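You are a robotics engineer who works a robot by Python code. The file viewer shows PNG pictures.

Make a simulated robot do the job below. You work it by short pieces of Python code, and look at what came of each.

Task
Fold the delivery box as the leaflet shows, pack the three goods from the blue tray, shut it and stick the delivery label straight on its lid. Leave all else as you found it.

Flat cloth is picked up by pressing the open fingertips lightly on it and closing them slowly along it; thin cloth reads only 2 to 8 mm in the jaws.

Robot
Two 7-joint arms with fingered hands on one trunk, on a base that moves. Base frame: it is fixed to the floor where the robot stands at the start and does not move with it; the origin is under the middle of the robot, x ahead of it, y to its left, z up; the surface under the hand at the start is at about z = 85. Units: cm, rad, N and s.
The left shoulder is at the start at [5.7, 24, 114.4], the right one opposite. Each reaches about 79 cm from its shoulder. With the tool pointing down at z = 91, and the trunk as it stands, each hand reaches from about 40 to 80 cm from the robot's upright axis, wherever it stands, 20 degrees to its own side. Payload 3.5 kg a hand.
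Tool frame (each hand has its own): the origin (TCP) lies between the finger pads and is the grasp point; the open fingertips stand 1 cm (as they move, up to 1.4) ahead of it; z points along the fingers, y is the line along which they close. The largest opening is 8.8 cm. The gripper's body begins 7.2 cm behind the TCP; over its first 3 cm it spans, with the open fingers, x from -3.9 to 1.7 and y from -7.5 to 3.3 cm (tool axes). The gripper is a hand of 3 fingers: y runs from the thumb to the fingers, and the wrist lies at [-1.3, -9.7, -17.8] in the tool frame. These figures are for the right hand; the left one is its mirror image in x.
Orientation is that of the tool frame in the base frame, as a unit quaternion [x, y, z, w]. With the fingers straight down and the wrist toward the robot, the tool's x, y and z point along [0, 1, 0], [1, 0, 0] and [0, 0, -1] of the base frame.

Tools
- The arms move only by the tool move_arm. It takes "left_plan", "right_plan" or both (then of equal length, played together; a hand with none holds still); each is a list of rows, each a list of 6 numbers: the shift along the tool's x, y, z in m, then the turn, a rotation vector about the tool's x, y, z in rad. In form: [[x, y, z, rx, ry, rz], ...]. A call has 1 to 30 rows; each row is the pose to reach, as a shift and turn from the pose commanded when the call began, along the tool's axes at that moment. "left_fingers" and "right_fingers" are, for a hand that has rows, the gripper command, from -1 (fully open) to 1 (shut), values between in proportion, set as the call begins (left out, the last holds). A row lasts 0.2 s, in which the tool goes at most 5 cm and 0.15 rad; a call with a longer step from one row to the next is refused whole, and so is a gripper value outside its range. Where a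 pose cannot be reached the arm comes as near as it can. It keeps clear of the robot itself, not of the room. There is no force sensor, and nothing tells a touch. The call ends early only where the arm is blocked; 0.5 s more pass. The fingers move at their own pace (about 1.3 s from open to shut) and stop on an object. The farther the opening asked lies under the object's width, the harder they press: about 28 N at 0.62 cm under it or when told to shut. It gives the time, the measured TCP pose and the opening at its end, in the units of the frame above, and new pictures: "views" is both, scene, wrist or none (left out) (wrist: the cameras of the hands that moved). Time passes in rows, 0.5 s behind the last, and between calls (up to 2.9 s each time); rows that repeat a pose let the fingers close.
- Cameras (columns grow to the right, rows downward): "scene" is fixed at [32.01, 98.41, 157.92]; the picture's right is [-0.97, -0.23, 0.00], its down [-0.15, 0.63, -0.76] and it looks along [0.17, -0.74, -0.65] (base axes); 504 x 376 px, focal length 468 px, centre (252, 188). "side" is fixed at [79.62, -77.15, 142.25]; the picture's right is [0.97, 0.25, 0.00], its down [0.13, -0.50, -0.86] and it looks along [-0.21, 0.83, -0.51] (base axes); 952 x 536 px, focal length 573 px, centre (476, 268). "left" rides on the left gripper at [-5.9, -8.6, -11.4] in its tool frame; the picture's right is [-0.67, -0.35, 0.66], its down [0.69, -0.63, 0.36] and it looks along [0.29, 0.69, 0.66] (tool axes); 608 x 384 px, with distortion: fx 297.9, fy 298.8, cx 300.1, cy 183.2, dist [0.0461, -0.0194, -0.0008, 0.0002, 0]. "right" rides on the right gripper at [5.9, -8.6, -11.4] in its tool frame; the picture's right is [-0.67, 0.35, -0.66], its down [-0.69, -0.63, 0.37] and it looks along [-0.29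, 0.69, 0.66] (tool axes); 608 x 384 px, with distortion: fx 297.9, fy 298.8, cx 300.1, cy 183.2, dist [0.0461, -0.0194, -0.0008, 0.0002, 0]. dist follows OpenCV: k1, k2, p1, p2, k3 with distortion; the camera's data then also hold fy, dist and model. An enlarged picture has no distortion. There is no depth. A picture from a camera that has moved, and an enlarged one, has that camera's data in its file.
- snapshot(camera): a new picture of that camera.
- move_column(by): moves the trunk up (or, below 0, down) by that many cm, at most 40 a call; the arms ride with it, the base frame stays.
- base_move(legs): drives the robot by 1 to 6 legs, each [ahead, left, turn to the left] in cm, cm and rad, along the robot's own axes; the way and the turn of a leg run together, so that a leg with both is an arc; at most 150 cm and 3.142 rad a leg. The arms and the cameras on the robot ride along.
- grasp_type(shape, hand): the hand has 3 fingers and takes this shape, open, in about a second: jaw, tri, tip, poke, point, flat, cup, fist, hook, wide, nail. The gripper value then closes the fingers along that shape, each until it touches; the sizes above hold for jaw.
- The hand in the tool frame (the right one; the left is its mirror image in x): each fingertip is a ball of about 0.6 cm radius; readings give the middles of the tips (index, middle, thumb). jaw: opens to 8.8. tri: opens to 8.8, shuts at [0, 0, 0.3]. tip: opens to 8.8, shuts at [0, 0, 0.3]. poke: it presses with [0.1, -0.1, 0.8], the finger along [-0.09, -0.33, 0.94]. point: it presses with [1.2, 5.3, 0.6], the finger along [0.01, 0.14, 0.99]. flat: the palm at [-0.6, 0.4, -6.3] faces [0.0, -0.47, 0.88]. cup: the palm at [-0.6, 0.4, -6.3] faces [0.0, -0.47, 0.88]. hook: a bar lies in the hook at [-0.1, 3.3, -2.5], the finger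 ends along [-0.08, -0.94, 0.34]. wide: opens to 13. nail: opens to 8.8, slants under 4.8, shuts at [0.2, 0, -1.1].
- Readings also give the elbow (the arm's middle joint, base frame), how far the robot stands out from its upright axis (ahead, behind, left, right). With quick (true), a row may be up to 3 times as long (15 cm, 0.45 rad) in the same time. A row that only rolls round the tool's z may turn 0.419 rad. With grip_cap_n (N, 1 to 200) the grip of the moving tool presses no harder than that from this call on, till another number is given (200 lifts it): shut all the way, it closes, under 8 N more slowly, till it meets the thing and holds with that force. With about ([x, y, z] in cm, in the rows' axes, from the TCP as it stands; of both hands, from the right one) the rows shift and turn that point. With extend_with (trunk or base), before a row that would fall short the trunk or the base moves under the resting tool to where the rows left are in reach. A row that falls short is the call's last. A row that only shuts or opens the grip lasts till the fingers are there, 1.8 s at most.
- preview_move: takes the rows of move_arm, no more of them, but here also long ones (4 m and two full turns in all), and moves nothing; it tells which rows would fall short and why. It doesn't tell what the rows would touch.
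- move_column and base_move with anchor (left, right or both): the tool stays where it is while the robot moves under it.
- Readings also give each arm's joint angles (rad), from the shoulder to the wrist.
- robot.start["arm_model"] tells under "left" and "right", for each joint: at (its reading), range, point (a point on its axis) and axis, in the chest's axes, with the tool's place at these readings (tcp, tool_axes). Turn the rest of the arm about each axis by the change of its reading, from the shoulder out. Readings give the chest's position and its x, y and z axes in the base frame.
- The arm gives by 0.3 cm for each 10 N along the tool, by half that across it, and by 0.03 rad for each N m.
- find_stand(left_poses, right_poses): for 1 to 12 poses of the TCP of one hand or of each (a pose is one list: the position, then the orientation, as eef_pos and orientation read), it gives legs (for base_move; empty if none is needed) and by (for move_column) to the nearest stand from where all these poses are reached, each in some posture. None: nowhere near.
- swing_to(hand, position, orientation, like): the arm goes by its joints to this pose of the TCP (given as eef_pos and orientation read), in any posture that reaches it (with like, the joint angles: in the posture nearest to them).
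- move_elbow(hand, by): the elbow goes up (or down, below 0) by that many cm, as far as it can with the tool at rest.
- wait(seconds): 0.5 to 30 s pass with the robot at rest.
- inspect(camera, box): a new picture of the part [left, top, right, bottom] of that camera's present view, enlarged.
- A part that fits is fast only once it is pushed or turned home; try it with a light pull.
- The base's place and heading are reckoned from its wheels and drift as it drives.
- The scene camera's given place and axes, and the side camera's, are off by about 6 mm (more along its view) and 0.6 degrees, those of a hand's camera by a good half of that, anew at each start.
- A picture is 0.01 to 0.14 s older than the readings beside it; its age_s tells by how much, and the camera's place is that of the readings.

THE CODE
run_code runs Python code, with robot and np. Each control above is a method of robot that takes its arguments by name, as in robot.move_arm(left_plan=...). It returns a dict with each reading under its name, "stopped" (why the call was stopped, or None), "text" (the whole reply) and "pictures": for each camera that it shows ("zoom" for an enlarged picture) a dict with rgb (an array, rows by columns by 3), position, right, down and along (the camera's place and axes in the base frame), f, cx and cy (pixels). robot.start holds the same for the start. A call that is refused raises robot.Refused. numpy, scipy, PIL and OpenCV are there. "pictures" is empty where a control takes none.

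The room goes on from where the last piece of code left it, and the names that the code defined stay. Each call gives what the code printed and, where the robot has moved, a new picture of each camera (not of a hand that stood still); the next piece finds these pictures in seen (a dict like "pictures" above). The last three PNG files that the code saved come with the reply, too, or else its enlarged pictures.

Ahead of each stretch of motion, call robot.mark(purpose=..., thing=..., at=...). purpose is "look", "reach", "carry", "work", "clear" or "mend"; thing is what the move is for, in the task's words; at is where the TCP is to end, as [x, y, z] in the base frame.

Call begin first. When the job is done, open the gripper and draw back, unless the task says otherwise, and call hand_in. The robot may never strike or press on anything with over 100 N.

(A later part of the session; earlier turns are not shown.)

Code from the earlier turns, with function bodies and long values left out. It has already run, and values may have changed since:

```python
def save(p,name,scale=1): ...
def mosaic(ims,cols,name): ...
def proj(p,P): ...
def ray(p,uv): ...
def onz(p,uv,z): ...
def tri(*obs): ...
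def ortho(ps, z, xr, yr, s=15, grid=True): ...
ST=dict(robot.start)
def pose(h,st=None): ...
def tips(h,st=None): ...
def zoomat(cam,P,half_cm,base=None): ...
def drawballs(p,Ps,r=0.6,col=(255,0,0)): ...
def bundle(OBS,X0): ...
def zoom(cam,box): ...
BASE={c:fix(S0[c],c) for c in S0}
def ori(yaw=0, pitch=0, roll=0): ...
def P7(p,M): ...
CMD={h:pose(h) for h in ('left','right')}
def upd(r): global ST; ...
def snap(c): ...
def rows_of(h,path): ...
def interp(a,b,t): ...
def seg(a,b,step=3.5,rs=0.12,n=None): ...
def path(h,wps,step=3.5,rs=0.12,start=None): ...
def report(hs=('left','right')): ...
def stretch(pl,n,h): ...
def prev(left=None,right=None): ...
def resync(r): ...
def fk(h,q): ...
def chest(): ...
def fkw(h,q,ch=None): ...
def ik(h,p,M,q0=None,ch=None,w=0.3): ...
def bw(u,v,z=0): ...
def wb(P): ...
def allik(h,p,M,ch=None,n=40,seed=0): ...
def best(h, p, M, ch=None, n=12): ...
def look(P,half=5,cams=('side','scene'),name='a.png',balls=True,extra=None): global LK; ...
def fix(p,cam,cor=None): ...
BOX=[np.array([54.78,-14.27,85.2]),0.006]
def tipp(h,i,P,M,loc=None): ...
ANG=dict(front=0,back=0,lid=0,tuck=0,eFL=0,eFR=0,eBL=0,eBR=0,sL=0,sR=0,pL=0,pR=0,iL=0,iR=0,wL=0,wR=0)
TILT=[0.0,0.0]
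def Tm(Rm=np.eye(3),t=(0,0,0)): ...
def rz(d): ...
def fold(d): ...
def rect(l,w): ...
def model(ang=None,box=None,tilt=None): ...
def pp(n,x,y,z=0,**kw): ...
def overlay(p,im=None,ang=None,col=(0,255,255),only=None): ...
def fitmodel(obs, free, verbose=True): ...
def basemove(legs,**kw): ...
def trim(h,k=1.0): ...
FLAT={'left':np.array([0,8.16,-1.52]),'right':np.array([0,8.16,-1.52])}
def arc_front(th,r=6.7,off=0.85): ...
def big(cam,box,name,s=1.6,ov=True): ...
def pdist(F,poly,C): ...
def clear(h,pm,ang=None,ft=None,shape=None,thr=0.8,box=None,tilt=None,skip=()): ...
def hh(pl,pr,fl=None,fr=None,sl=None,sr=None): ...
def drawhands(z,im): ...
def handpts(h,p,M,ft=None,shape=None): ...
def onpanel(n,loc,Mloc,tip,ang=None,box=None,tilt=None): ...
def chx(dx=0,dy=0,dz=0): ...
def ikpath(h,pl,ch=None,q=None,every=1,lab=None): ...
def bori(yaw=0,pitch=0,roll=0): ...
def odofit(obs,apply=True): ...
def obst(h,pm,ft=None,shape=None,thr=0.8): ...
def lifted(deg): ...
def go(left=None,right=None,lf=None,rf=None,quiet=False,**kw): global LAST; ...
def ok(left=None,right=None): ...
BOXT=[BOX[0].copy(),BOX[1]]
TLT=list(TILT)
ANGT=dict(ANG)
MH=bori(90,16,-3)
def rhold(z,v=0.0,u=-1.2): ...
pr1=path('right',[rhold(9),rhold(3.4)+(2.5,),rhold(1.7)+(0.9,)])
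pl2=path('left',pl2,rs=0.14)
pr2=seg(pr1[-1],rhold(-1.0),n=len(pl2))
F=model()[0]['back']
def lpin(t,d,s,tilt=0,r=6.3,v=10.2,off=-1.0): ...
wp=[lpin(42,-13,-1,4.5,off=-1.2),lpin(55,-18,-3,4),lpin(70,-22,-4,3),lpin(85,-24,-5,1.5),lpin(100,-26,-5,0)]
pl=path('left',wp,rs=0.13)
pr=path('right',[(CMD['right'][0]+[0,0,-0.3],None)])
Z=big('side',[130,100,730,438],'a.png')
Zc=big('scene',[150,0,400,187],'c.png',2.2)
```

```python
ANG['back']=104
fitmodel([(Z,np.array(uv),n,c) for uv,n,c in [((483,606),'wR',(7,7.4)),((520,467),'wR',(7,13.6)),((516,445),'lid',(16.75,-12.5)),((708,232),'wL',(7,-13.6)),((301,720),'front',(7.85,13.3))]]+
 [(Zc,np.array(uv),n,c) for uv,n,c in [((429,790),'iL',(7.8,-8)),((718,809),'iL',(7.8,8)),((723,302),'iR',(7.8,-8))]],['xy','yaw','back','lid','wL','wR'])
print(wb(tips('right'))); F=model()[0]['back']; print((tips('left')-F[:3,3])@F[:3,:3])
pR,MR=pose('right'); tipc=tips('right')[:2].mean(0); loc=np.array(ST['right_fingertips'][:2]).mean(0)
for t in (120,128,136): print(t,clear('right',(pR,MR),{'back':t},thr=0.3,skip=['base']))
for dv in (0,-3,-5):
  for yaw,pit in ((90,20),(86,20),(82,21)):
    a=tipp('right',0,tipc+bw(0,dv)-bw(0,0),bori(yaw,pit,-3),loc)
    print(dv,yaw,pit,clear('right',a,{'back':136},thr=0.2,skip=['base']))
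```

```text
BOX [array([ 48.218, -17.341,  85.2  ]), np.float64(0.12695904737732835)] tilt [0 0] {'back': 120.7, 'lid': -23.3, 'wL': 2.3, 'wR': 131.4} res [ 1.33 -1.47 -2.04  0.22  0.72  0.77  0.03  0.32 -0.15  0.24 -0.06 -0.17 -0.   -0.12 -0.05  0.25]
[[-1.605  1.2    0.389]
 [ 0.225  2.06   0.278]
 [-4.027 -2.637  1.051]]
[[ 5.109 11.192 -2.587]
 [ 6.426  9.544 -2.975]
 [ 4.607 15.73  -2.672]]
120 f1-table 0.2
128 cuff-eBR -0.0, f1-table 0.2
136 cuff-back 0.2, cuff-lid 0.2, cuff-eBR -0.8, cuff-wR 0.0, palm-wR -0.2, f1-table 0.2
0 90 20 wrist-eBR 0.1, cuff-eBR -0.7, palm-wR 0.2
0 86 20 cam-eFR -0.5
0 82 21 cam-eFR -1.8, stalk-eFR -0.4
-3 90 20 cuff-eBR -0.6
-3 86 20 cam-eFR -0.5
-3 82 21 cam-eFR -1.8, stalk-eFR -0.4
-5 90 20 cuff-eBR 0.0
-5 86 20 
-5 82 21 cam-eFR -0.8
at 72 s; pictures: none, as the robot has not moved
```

```python
ANG.update(back=104,lid=0,wR=0,wL=0)
fitmodel([(Z,np.array(uv),n,c) for uv,n,c in [((485,607),'wR',(7,13.6)),((545,722),'wR',(7,7.4)),((516,445),'lid',(16.75,-12.5)),((706,232),'wL',(7,-13.6)),((301,720),'front',(7.85,13.3))]]+
 [(Zc,np.array(uv),n,c) for uv,n,c in [((429,790),'iL',(7.8,-8)),((718,809),'iL',(7.8,8)),((723,302),'iR',(7.8,-8))]],['xy','yaw','back','lid','wL','wR'])
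save(overlay(Z),'a.png')
print(wb(tips('right'))); F=model()[0]['back']; print((tips('left')-F[:3,3])@F[:3,:3])
for t in (120,128,136): print(t,clear('right',(pR,MR),{'back':t},thr=0.3,skip=['base']))
for dv in (0,-3,-5):
  for yaw,pit in ((90,20),(86,20),(82,21)):
    a=tipp('right',0,tipc+bw(0,dv)-bw(0,0),bori(yaw,pit,-3),loc)
    print(dv,yaw,pit,clear('right',a,{'back':136},thr=0.2,skip=['base']))
```

```text
BOX [array([ 48.125, -17.043,  85.2  ]), np.float64(0.1269511646571428)] tilt [0 0] {'back': 105.4, 'lid': 1.1, 'wL': 2.3, 'wR': 1.3} res [ 0.03  0.09 -0.    0.08  0.06  0.34 -0.03 -0.12 -0.06  0.03 -0.04  0.03  0.05  0.08 -0.    0.4 ]
[[-1.551  0.893  0.389]
 [ 0.279  1.753  0.278]
 [-3.973 -2.945  1.051]]
[[ 5.596 10.885 -1.199]
 [ 6.969  9.236 -1.225]
 [ 5.134 15.423 -1.413]]
120 wrist-wR -1.2, cuff-wR -0.4, f1-table 0.2
128 cuff-eBR -0.1, wrist-wR -2.5, cuff-wR -1.9, f1-table 0.2
136 cuff-lid 0.3, cuff-eBR -0.8, wrist-wR -2.7, cuff-wR -3.0, palm-wR -0.0, stalk-wR 0.1, f1-table 0.2
0 90 20 wrist-eBR 0.1, cuff-eBR -0.7, wrist-wR -2.5, cuff-wR -2.6
0 86 20 cam-eFR -0.4, wrist-wR -2.8, cuff-wR -2.2
0 82 21 cam-eFR -1.8, stalk-eFR -0.4, wrist-wR -2.1, cuff-wR -1.1
-3 90 20 cuff-eBR -0.6, wrist-wR 0.2, cuff-wR -1.0
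-3 86 20 cam-eFR -0.4, wrist-wR -0.3, cuff-wR -0.8
-3 82 21 cam-eFR -1.8, stalk-eFR -0.4, wrist-wR -0.2, cuff-wR -0.2
-5 90 20 cuff-eBR 0.1
-5 86 20 
-5 82 21 cam-eFR -0.5
at 72 s; pictures: a.png
```

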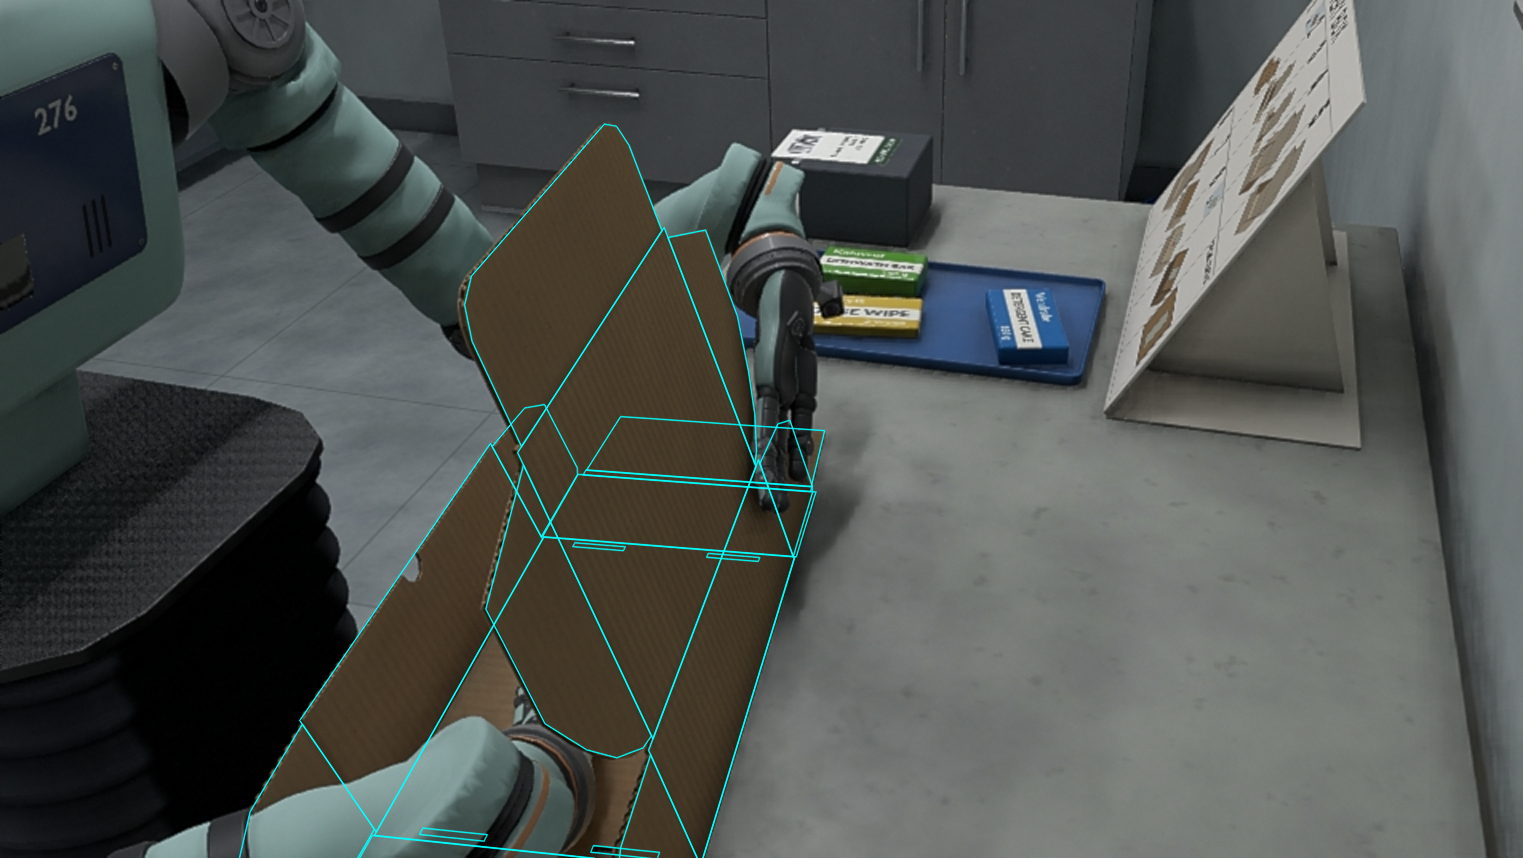

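```python
ANG.update(lid=0,wL=0,wR=0)
p,M=CMD['right']
pr=path('right',[(p+[0,0,1.15],M,1.2),(tipp('right',0,bw(-1.2,-5.2,0.1),bori(88,19,-3),FLAT['right']))+(1.6,),tipp('right',0,bw(-1.2,-5.4,-0.8),bori(88,19,-3),FLAT['right'])+(1.0,)])
pl=seg(CMD['left'],lpin(108,-27,-5,v=9.6),n=len(pr))
if ok(left=pl,right=pr): go(left=pl,right=pr)
ANG['back']=112
Z=big('side',[130,100,730,438],'a.png')
Zc=big('scene',[150,0,400,187],'c.png',2.2)
```

```text
every row is in reach
left fingertips at the last pose, as now bent (base frame): [[54.2, -5.7, 90.7], [53.9, -7.5, 91.8], [54.0, -1.2, 90.4]]
right fingertips at the last pose, as now bent (base frame): [[46.6, -22.9, 85.0], [48.4, -21.8, 84.9], [44.5, -26.8, 85.6]]
NOTE ["left joints allow a turn about the tool's z of: [4.538, -1.92]", "right joints allow a turn about the tool's z of: [2.793, -3.316]"]
left at [58.37 -0.56 95.98] err [-0.01  0.09  0.11] rot [ 0.    -0.005  0.   ] w 8.1 q [0.407, 0.346, 0.002, 1.953, 1.503, -1.304, -2.293] elb [19.89, 18.76, 87.99]
   tips [[54.25, -5.74, 90.84], [54.14, -7.36, 91.95], [54.02, -1.19, 90.47]]
right at [ 48.27 -29.58  80.89] err [-0.23  0.14  0.58] rot [0.024 0.003 0.006] w 0.0 q [0.572, 0.737, -0.457, 1.539, 2.22, -1.494, -0.923] elb [23.74, -56.13, 94.79]
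   tips [[46.39, -22.84, 85.56], [48.17, -21.7, 85.61], [44.32, -26.89, 86.11]]
at 74 s; pictures: scene, right, left, side, a.png, c.png
```

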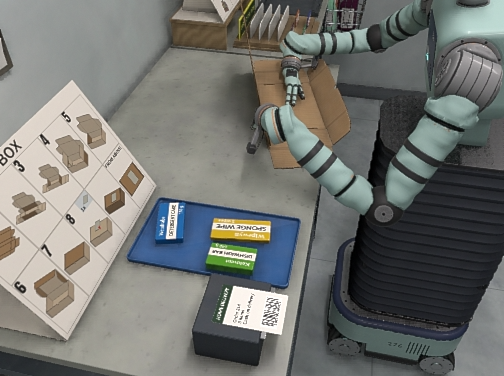

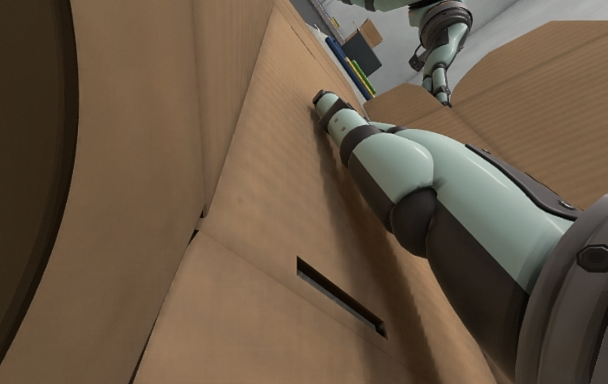

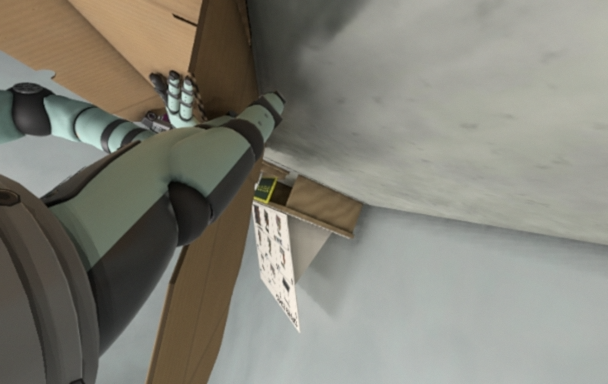

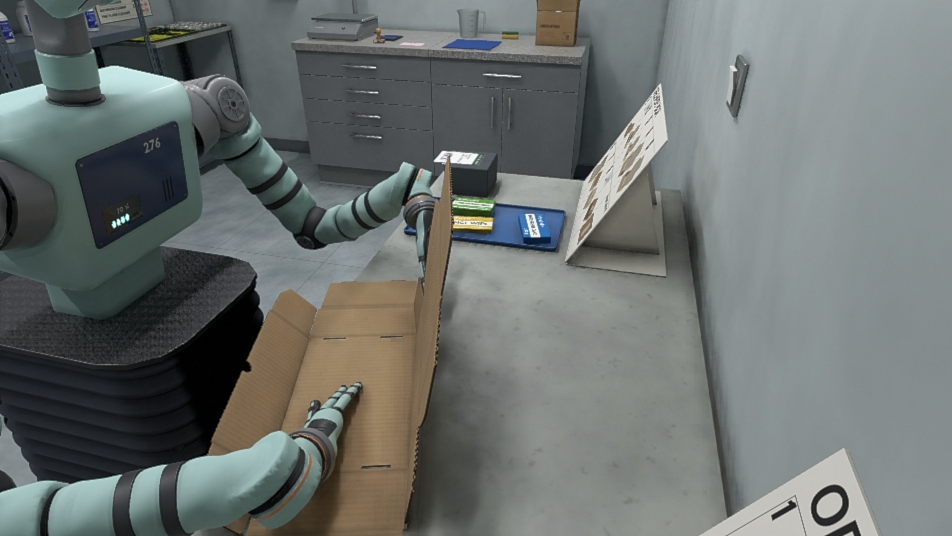

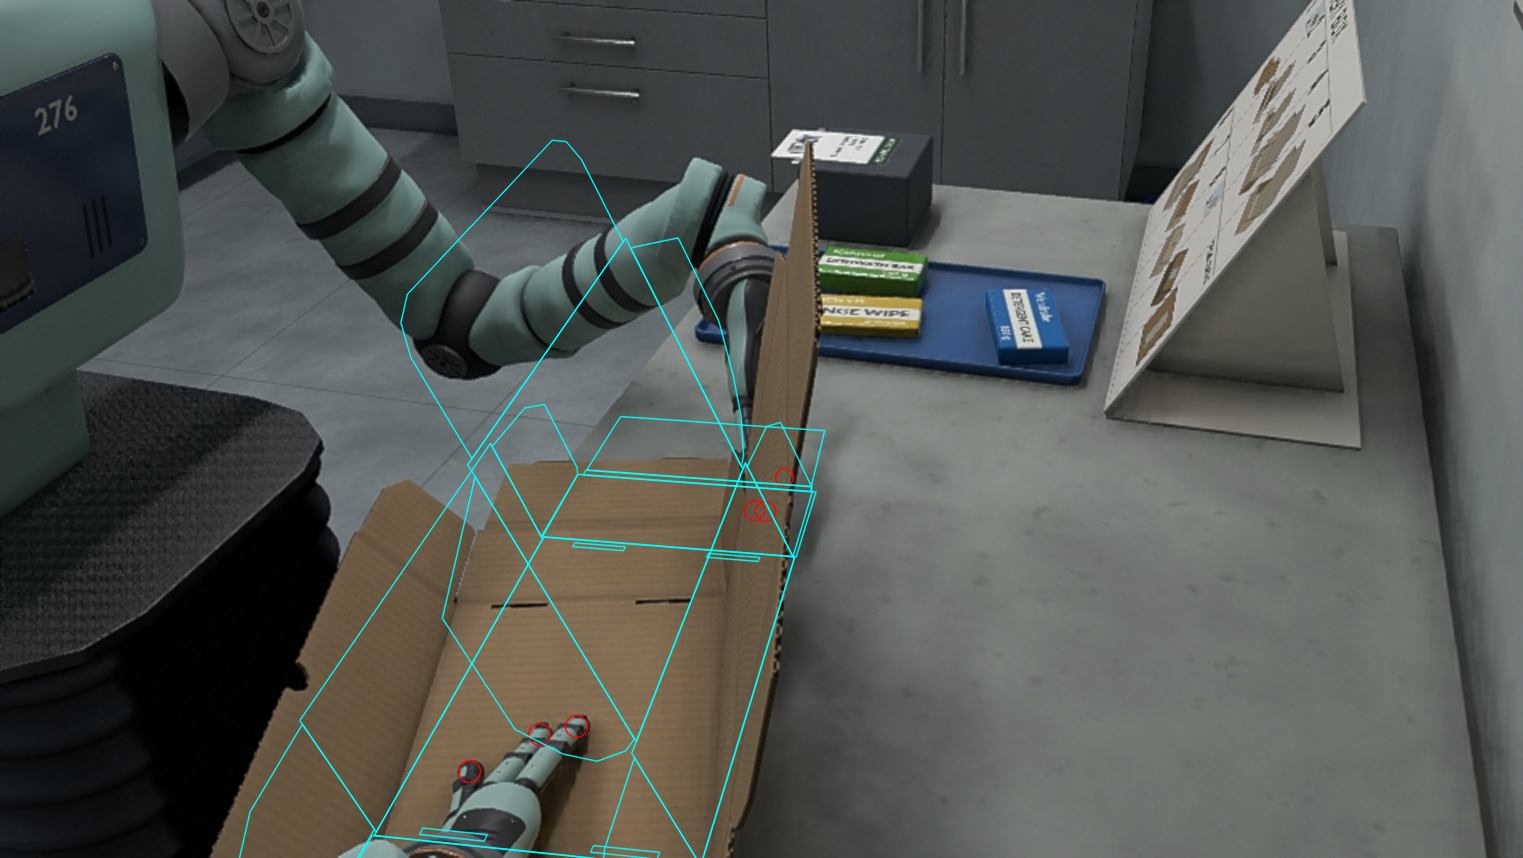

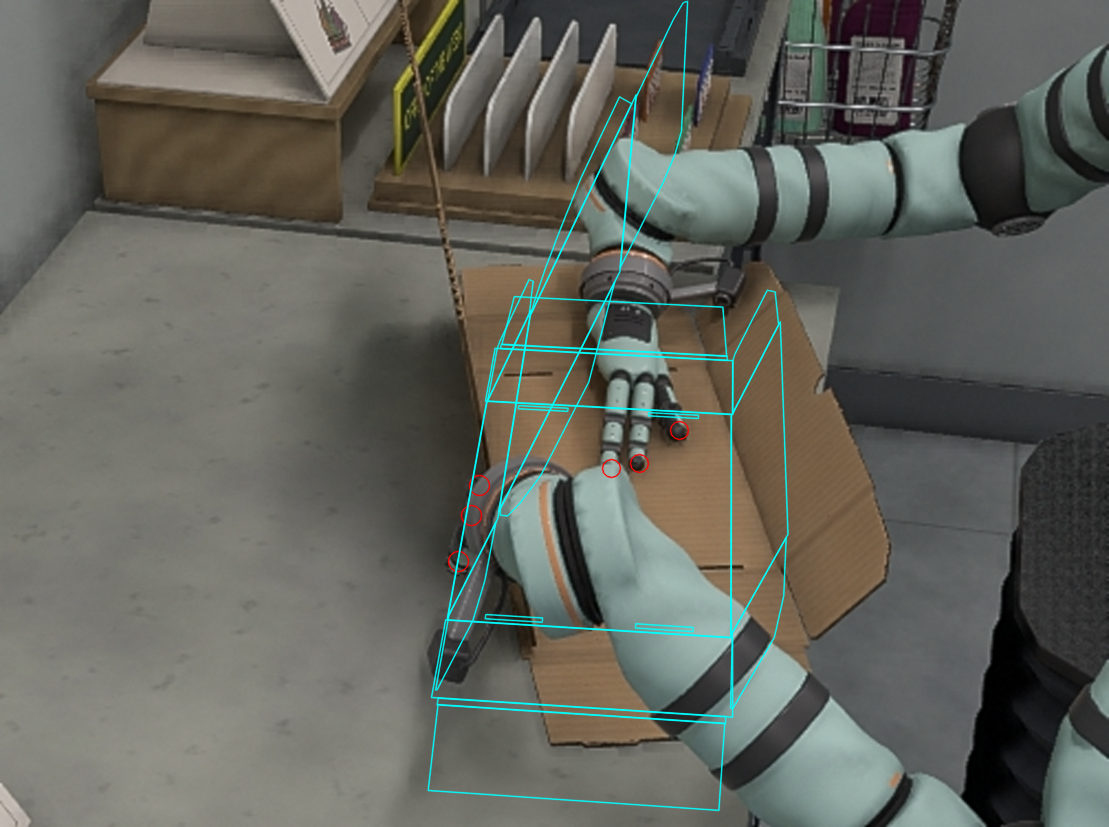

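```python
BOX[0]=np.array([46,-23,85.2]); BOX[1]=0.3; ANG['back']=75
fitmodel([(Z,np.array(uv),n,c) for uv,n,c in [((519,605),'base',(-4.6,12.95)),((664,601),'base',(4.6,12.95)),((511,464),'iL',(7.8,8)),((409,480),'eFL',(8.1,6.05)),((354,535),'front',(7.85,-13.3))]]+
 [(Zc,np.array(uv),n,c) for uv,n,c in [((550,743),'iL',(7.8,-8)),((528,374),'base',(4.6,-12.95)),((886,580),'eFL',(8.1,6.05)),((466,270),'iR',(7.8,8))]],['xy','yaw','front'])
Z2=big('side',[180,140,660,536],'b.png',1.3)
snap('right'); save(overlay(BASE['right']),'a.png',1.6)
print(wb(tips('right')),wb(tips('left')))
```

```text
BOX [array([ 47.959, -22.978,  85.2  ]), np.float64(0.30442629820113837)] tilt [0 0] {'front': 45.3} res [ 0.03  0.05  0.08  0.04 -0.03  0.01 -0.08 -0.12 -0.13 -0.04 -0.09  0.    0.14  0.02 -0.07 -0.   -0.1   0.07]
[[-1.457  0.606  0.363]
 [ 0.58   1.154  0.411]
 [-4.648 -2.641  0.911]] [[11.171 14.561  5.639]
 [10.578 13.045  6.747]
 [12.317 18.972  5.273]]
at 74 s; pictures: b.png, a.png
```

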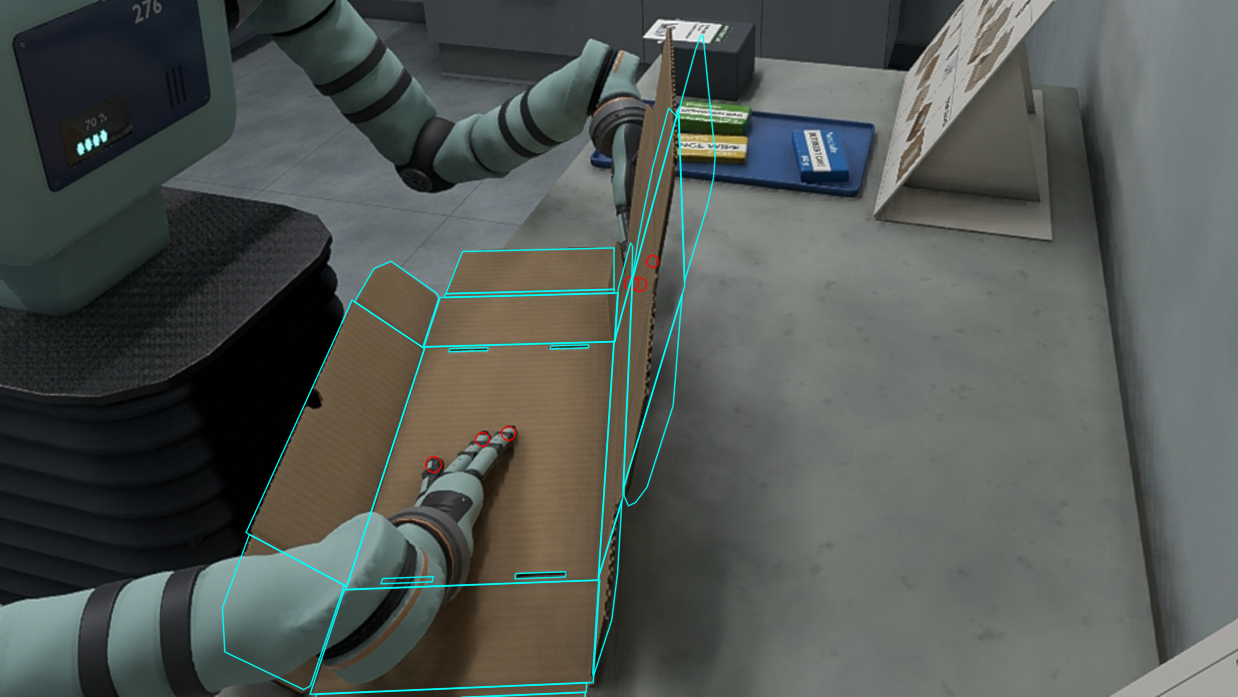

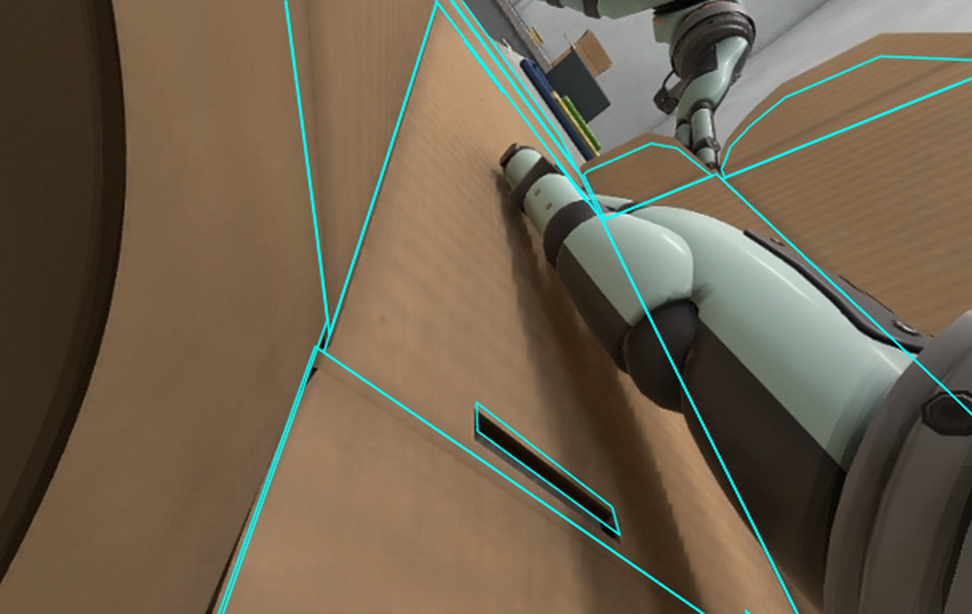

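```python
trim('left',0.7)
wl=[lpin(60,-20,-4,v=12.5),lpin(44,-15,-2,v=11.5),lpin(46,-15,-2,v=9.6)]
pl=path('left',wl,rs=0.14)
p,M=CMD['right']
MH=bori(88,18,-3)
pr=[(p,M)]*3+path('right',[(p+[0,0,2.2],M,1.2),tipp('right',0,bw(-0.9,-5.6,1.7),MH,FLAT['right'])+(2.2,),tipp('right',0,bw(-0.9,-5.6,-1.25),MH,FLAT['right'])+(1.0,)])
print(len(pl),len(pr))
robot.mark(purpose="mend",thing="floor and back wall of the delivery box",at=list(map(float,pr[-1][0])))
if ok(left=pl,right=pr): go(left=pl,right=pr)
ANG.update(back=52,front=70)
Z=big('side',[180,140,660,536],'a.png',1.5)
Zc=big('scene',[150,0,400,187],'c.png',2.2)
```

```text
11 11
every row is in reach
left fingertips at the last pose, as now bent (base frame): [[57.1, -9.4, 88.8], [58.8, -10.3, 89.4], [54.9, -5.5, 87.7]]
right fingertips at the last pose, as now bent (base frame): [[47.8, -29.0, 84.6], [49.4, -27.6, 84.5], [46.4, -33.3, 85.2]]
NOTE ["left joints allow a turn about the tool's z of: [4.887, -1.222]", "right joints allow a turn about the tool's z of: [3.142, -2.967]"]
left at [61.06 -2.39 86.46] err [-0.09 -0.01 -0.  ] rot [-0.002 -0.001 -0.002] w 8.1 q [0.6, 0.36, -0.077, 1.525, 1.669, -1.408, -1.389] elb [25.37, 17.6, 90.43]
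   tips [[57.09, -9.4, 88.75], [58.45, -10.43, 89.81], [54.88, -5.53, 87.73]]
right at [ 50.78 -35.65  80.64] err [-0.14 -0.09  0.65] rot [0.028 0.015 0.001] w 0.0 q [0.721, 0.764, -0.492, 1.218, 2.482, -1.822, -1.072] elb [27.11, -55.69, 97.41]
   tips [[47.76, -29.27, 85.67], [49.3, -27.74, 85.69], [46.51, -33.65, 85.82]]
at 78 s; pictures: scene, right, left, side, a.png, c.png
```

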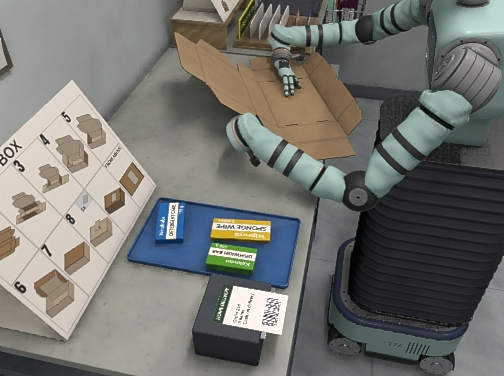

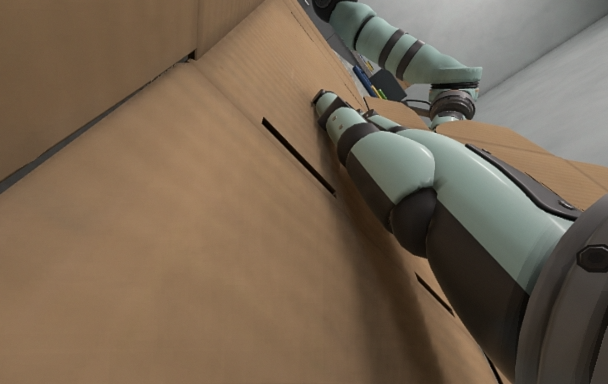

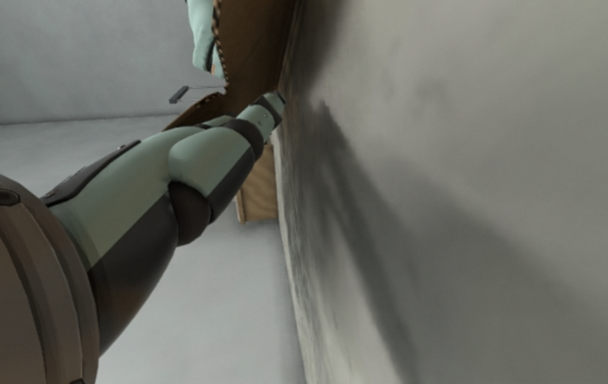

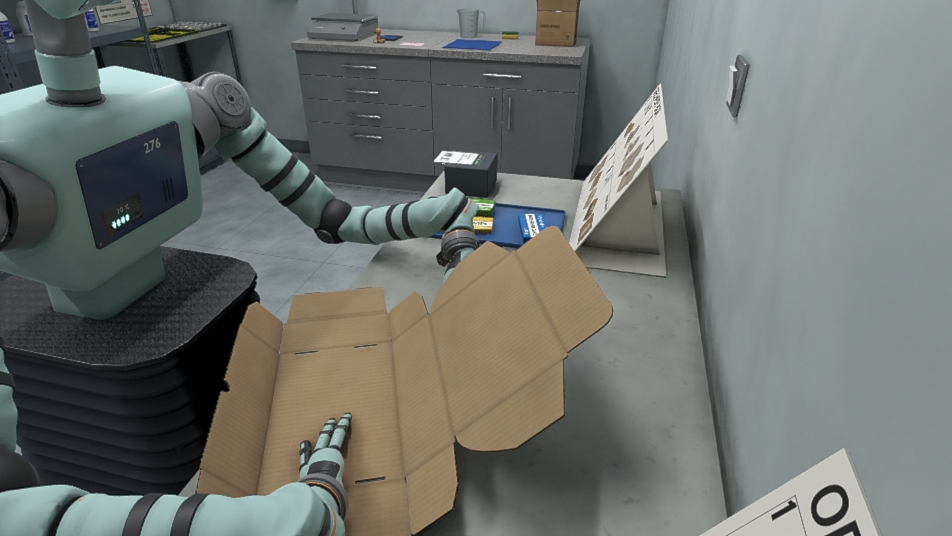

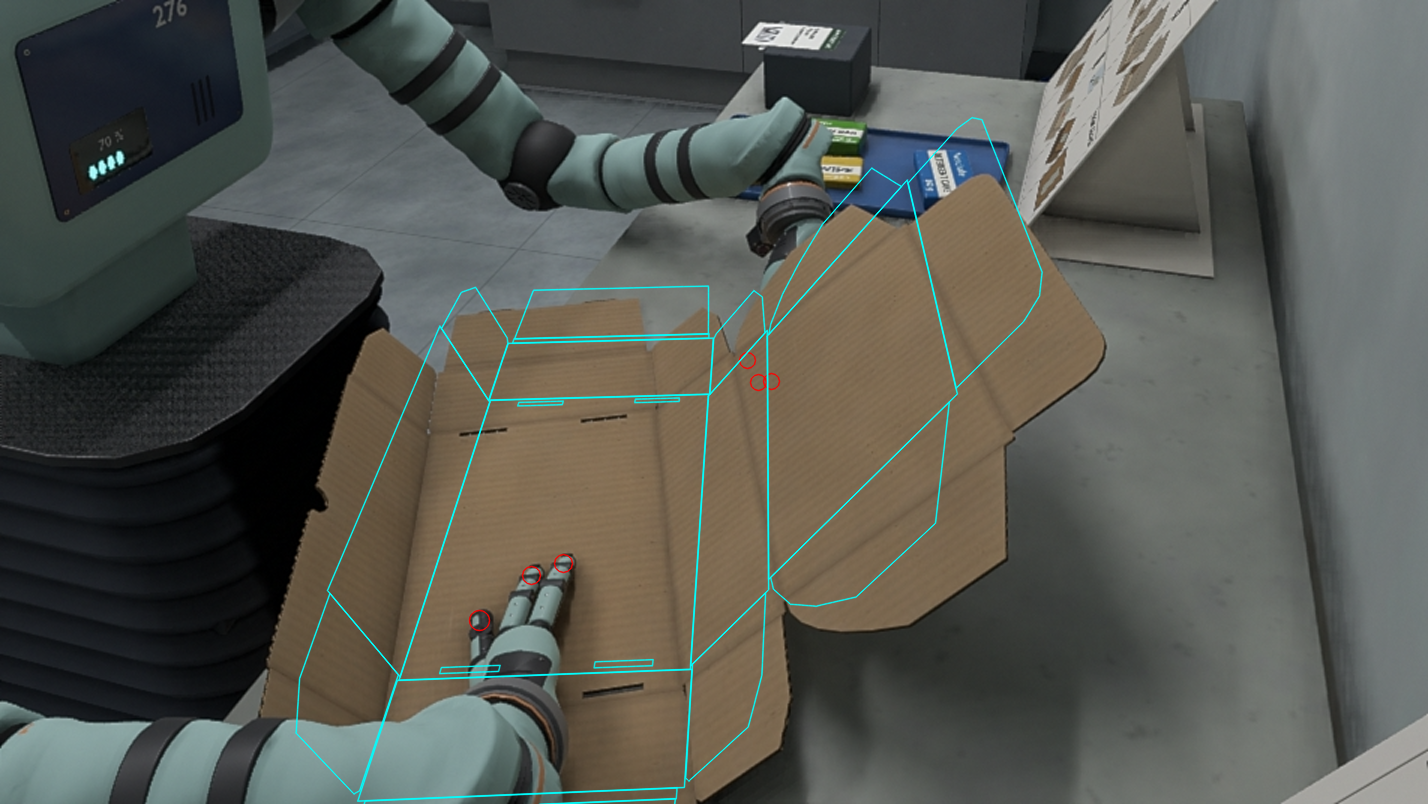

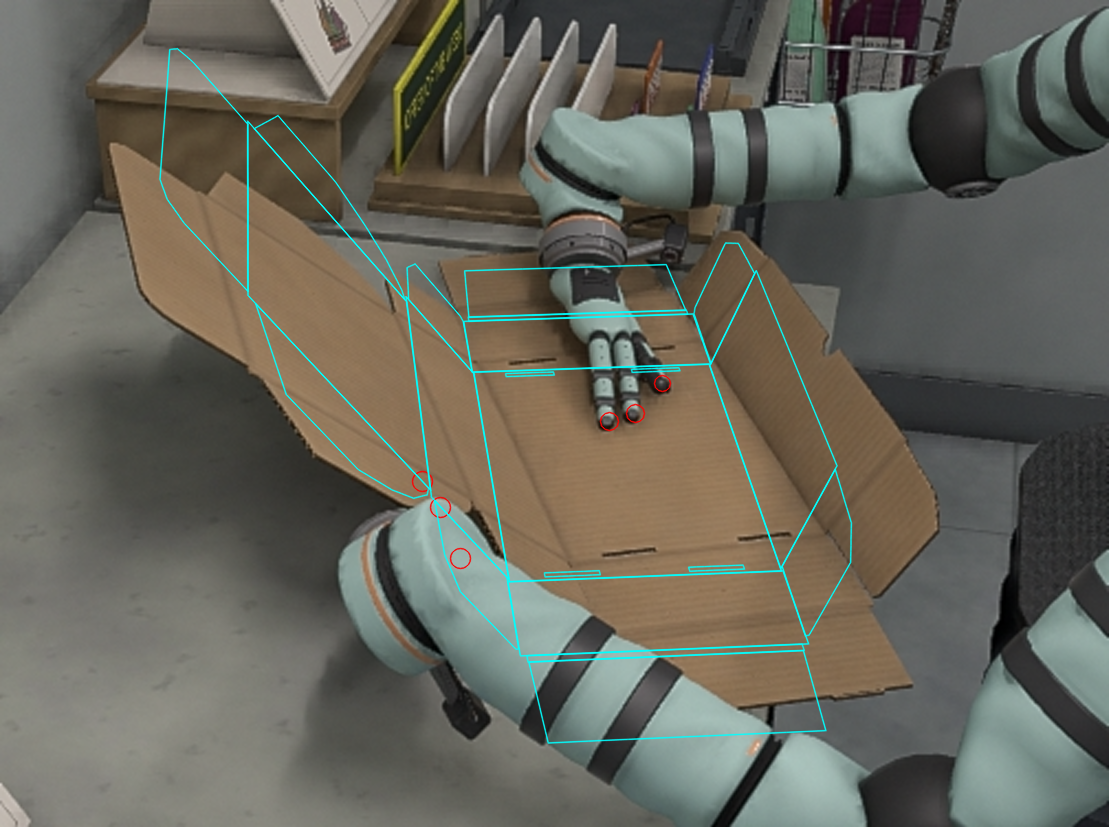

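```python
BOX[1]=0.44; ANG.update(back=38,front=48)
fitmodel([(Z,np.array(uv),n,c) for uv,n,c in [((483,432),'base',(-4.6,12.95)),((604,418),'base',(4.6,12.95)),((613,690),'base',(4.6,-12.95)),((456,316),'iL',(7.8,8)),((639,298),'iL',(7.8,-8)),((383,329),'eFL',(8.1,6.05)),((1006,559),'wR',(7,13.6)),((910,625),'wR',(7,7.4)),((1014,438),'lid',(16.75,-12.5)),((851,205),'wL',(7,-13.6)),((781,748),'eBR',(8.1,6.05)),((704,309),'eBL',(8.1,-6.05))]]+
 [(Zc,np.array(uv),n,c) for uv,n,c in [((912,686),'iL',(7.8,8)),((532,361),'base',(4.6,-12.95)),((629,552),'base',(4.6,12.95)),((764,537),'base',(-4.6,12.95)),((938,530),'eFL',(8.1,6.05)),((441,262),'iR',(7.8,8)),((226,174),'wR',(7,13.6)),((737,231),'eFR',(8.1,-6.05))]],['xy','yaw','front','back','lid','eBL','eFR','wL'])
print(wb(tips('right'))); F=model()[0]['back']; print((tips('left')-F[:3,3])@F[:3,:3])
print(model()[1]['iR'],model()[1]['iL'])
```

```text
BOX [array([ 46.716, -26.153,  85.2  ]), np.float64(0.4386701521879207)] tilt [0 0] {'front': 52.9, 'back': 38.5, 'lid': -0.4, 'eBL': 0.3, 'eFR': -6.4, 'wL': 2.0} res [-0.    0.02  0.04  0.06 -0.01  0.03  0.06  0.01  0.01  0.06 -0.01 -0.07 -0.04  0.08 -0.01  0.05 -0.12  0.05  0.05 -0.05 -0.07  0.06  0.04 -0.05  0.07 -0.09
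  0.1   0.02  0.01  0.04  0.14 -0.02  0.   -0.07 -0.02  0.17 -0.07 -0.03 -0.28  0.38]
[[-0.384 -3.267  0.471]
 [ 1.66  -2.537  0.493]
 [-3.374 -6.7    0.625]]
[[ 8.356 10.757 -2.114]
 [ 9.637  9.249 -1.772]
 [ 7.446 15.2   -2.693]]
[[ 48.588 -49.686  85.2  ]
 [ 52.173 -56.62   85.2  ]
 [ 66.658 -49.824  85.2  ]
 [ 63.617 -42.635  85.2  ]] [[44.843 -2.62  85.2  ]
 [41.259  4.314 85.2  ]
 [26.774 -2.482 85.2  ]
 [29.815 -9.671 85.2  ]]
at 78 s; pictures: none, as the robot has not moved
```

```python
ANG.update(lid=0,eBL=0,wL=0)
wp=[lpin(55,-18,-3,v=9.6),lpin(70,-22,-4,v=9.6),lpin(85,-24,-5,v=9.6),lpin(100,-26,-5,v=9.6),lpin(115,-28,-5,v=9.6),lpin(126,-30,-5,v=9.6),lpin(134,-31,-5,v=9.6)]
pl=path('left',wp,rs=0.14)
pr=path('right',[(CMD['right'][0]+[0,0,-0.3],None)])
for t in (120,130,138): print(t,clear('right',pose('right'),{'back':t},thr=0.2,skip=['base']))
print(clear('left',wp[-1],{'back':138},thr=0.2))
robot.mark(purpose="work",thing="back wall of the delivery box",at=list(map(float,pl[-1][0])))
if ok(left=pl,right=pr):
    go(left=pl,right=pr)
    ANG['back']=135
    Z=big('side',[130,140,610,536],'a.png',1.5)
    Zc=big('scene',[180,0,430,187],'c.png',2.2)
```

```text
120 
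130 
138 cuff-wR -0.0
f0-back -0.7, tip0-back 0.1, f1-back -0.2, tip1-back 0.1, f0-lid 0.1, f1-lid -0.4, f0-eBL -0.1, palm-wL -0.9, f0-wL -0.2, f1-wL -0.4
every row is in reach
left fingertips at the last pose, as now bent (base frame): [[46.9, -14.6, 89.7], [46.9, -16.5, 90.4], [45.2, -10.3, 89.8]]
right fingertips at the last pose, as now bent (base frame): [[47.7, -29.0, 84.6], [49.3, -27.6, 84.6], [46.4, -33.4, 84.9]]
NOTE ["left joints allow a turn about the tool's z of: [3.665, -6.283]", "right joints allow a turn about the tool's z of: [3.142, -2.967]"]
left at [46.81 -9.79 96.78] err [0.07 0.05 0.15] rot [ 0.003 -0.002  0.002] w 0.01 q [0.077, 0.229, -0.614, 2.33, 0.01, -0.833, -1.937] elb [8.77, 14.72, 84.56]
   tips [[47.16, -14.44, 89.88], [47.2, -16.26, 90.73], [45.32, -10.26, 89.91]]
right at [ 50.7  -35.4   80.81] err [-0.22  0.16  1.12] rot [0.051 0.012 0.003] w 0.0 q [0.724, 0.754, -0.489, 1.192, 2.501, -1.833, -1.089] elb [27.53, -55.23, 97.39]
   tips [[47.59, -29.14, 85.6], [49.23, -27.71, 85.57], [46.36, -33.43, 86.09]]
at 81 s; pictures: scene, right, left, side, a.png, c.png
```

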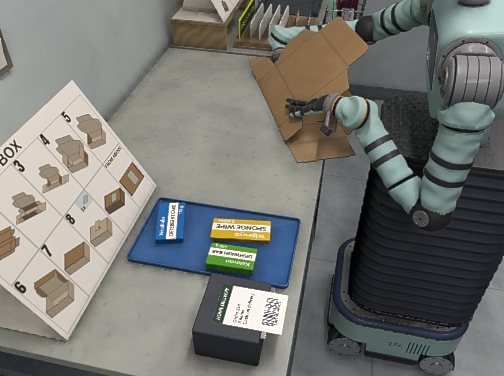

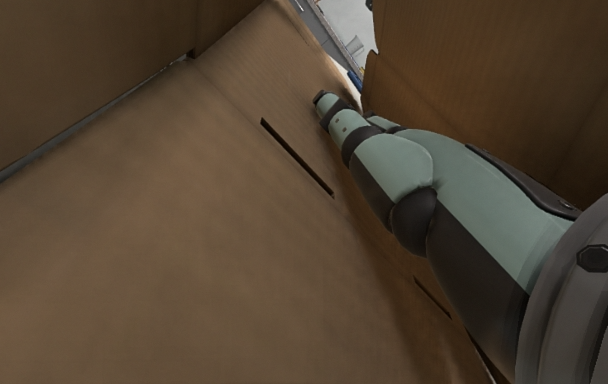

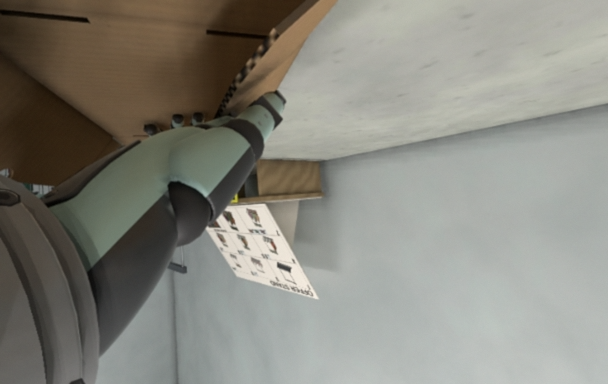

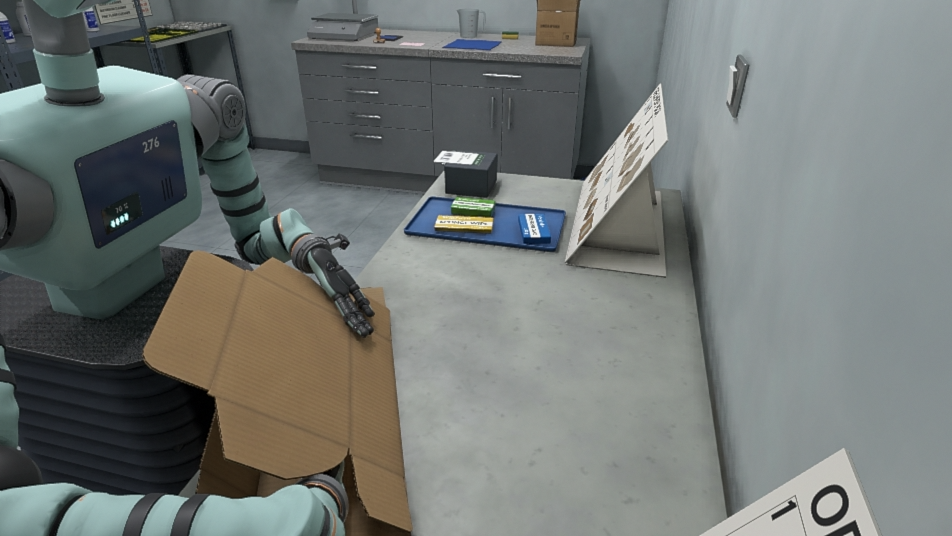

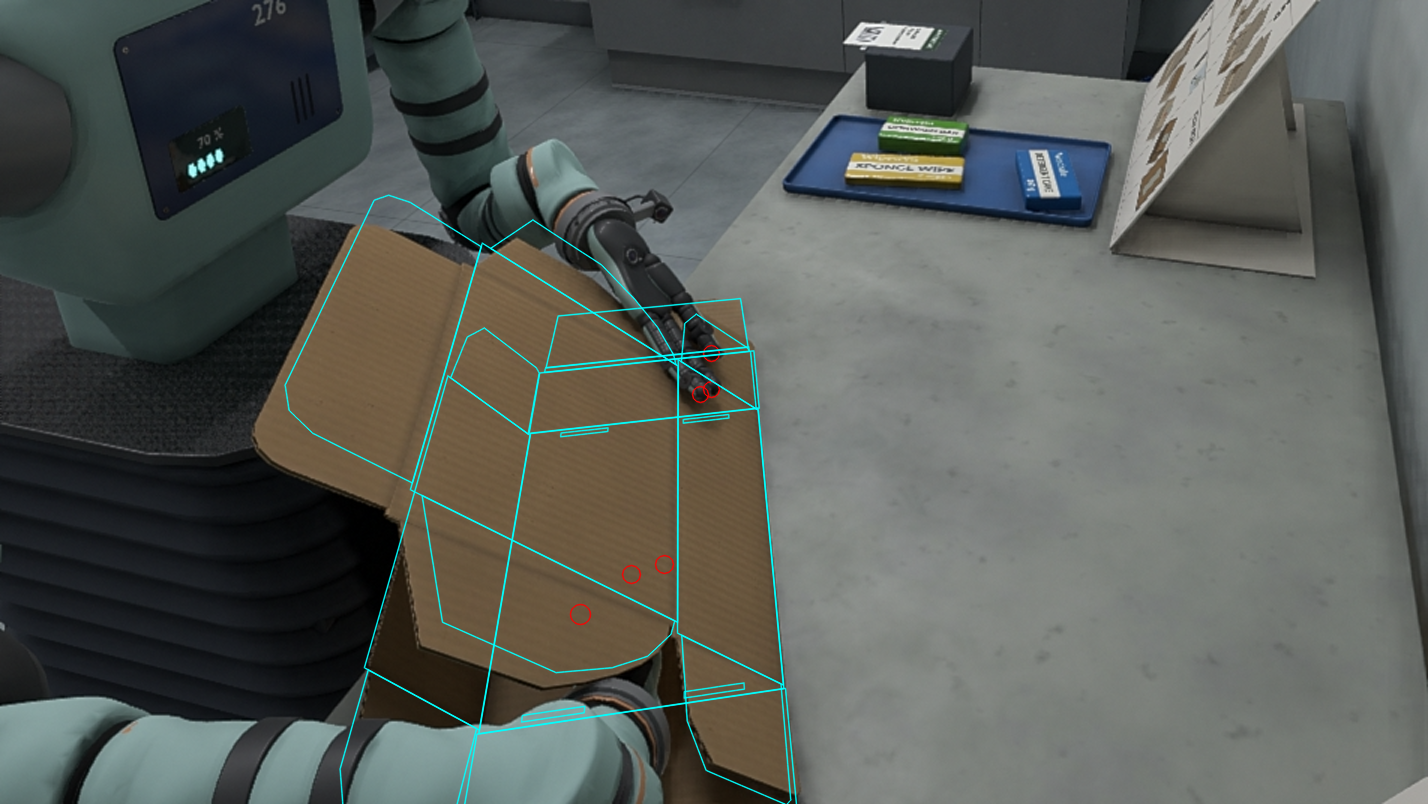

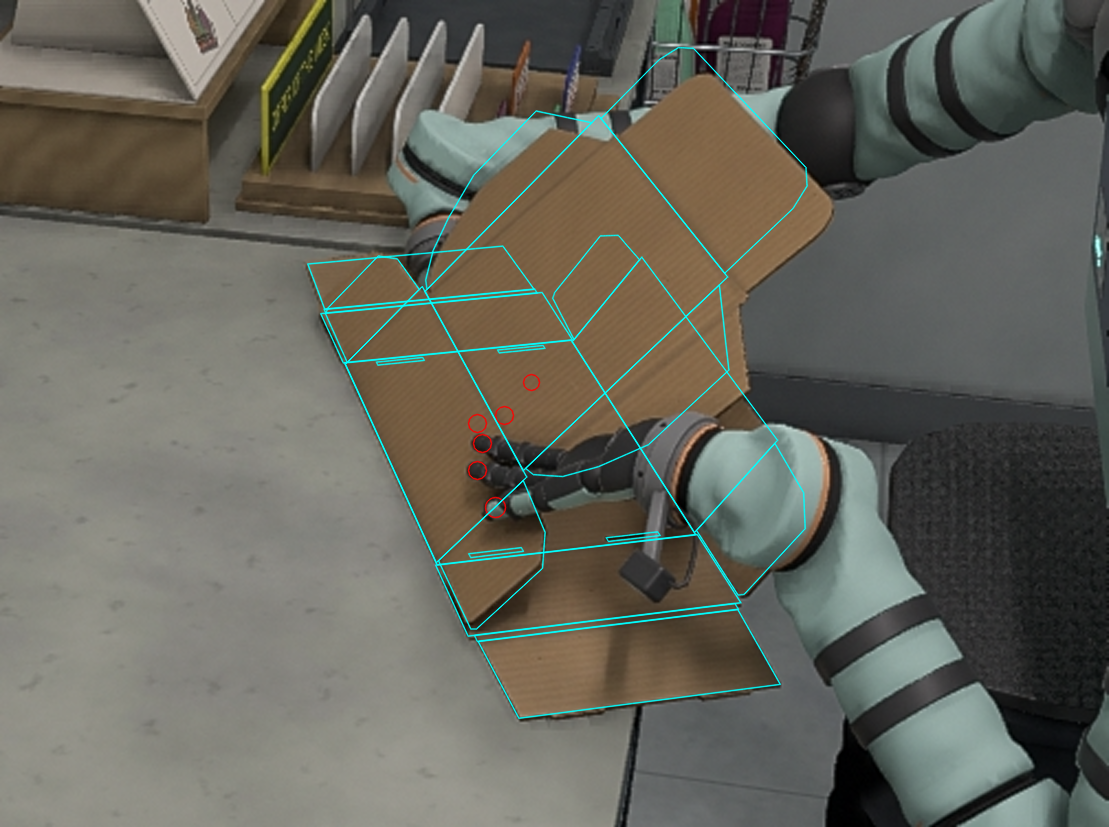

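```python
pl=path('left',[lpin(141,-32,-5,v=9.6)],rs=0.07)
if ok(left=pl): go(left=pl)
Z=big('side',[130,140,610,536],'b.png',1.5)
wp=[lpin(126,-30,-5,v=9.6),lpin(100,-26,-5,v=9.6),lpin(75,-22,-4,v=9.8),lpin(50,-16,-2,v=10.5)]
pl=path('left',wp,rs=0.145)
robot.mark(purpose="clear",thing="back wall of the delivery box",at=list(map(float,pl[-1][0])))
if ok(left=pl): go(left=pl)
ANG['back']=62
Z=big('side',[180,120,700,536],'a.png',1.5)
Zc=big('scene',[150,0,400,187],'c.png',2.2)
```

```text
every row is in reach
left fingertips at the last pose, as now bent (base frame): [[46.5, -14.7, 89.4], [46.5, -16.7, 90.1], [44.6, -10.6, 89.4]]
NOTE ["left joints allow a turn about the tool's z of: [3.316, -6.283]"]
left at [ 45.65 -10.2   96.86] err [0.19 0.31 0.47] rot [ 0.001 -0.008  0.006] w 8.04 q [0.026, 0.218, -0.661, 2.307, -0.185, -0.705, -1.988] elb [7.18, 14.48, 84.54]
   tips [[46.96, -14.38, 90.11], [46.83, -16.28, 90.52], [44.94, -10.27, 89.85]]
every row is in reach
left fingertips at the last pose, as now bent (base frame): [[53.7, -10.5, 88.8], [54.9, -11.6, 90.0], [50.8, -7.1, 88.0]]
NOTE ["left joints allow a turn about the tool's z of: [4.887, -0.873]"]
left at [56.63 -3.21 87.23] err [ 0.   -0.   -0.02] rot [ 0.    -0.     0.002] w 0.0 q [0.424, 0.298, -0.093, 1.848, 1.393, -1.358, -1.213] elb [20.49, 17.07, 87.22]
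   tips [[53.46, -10.8, 88.99], [54.99, -11.64, 90.17], [50.84, -7.15, 88.0]]
at 86 s; pictures: scene, right, left, side, b.png, a.png, c.png
```

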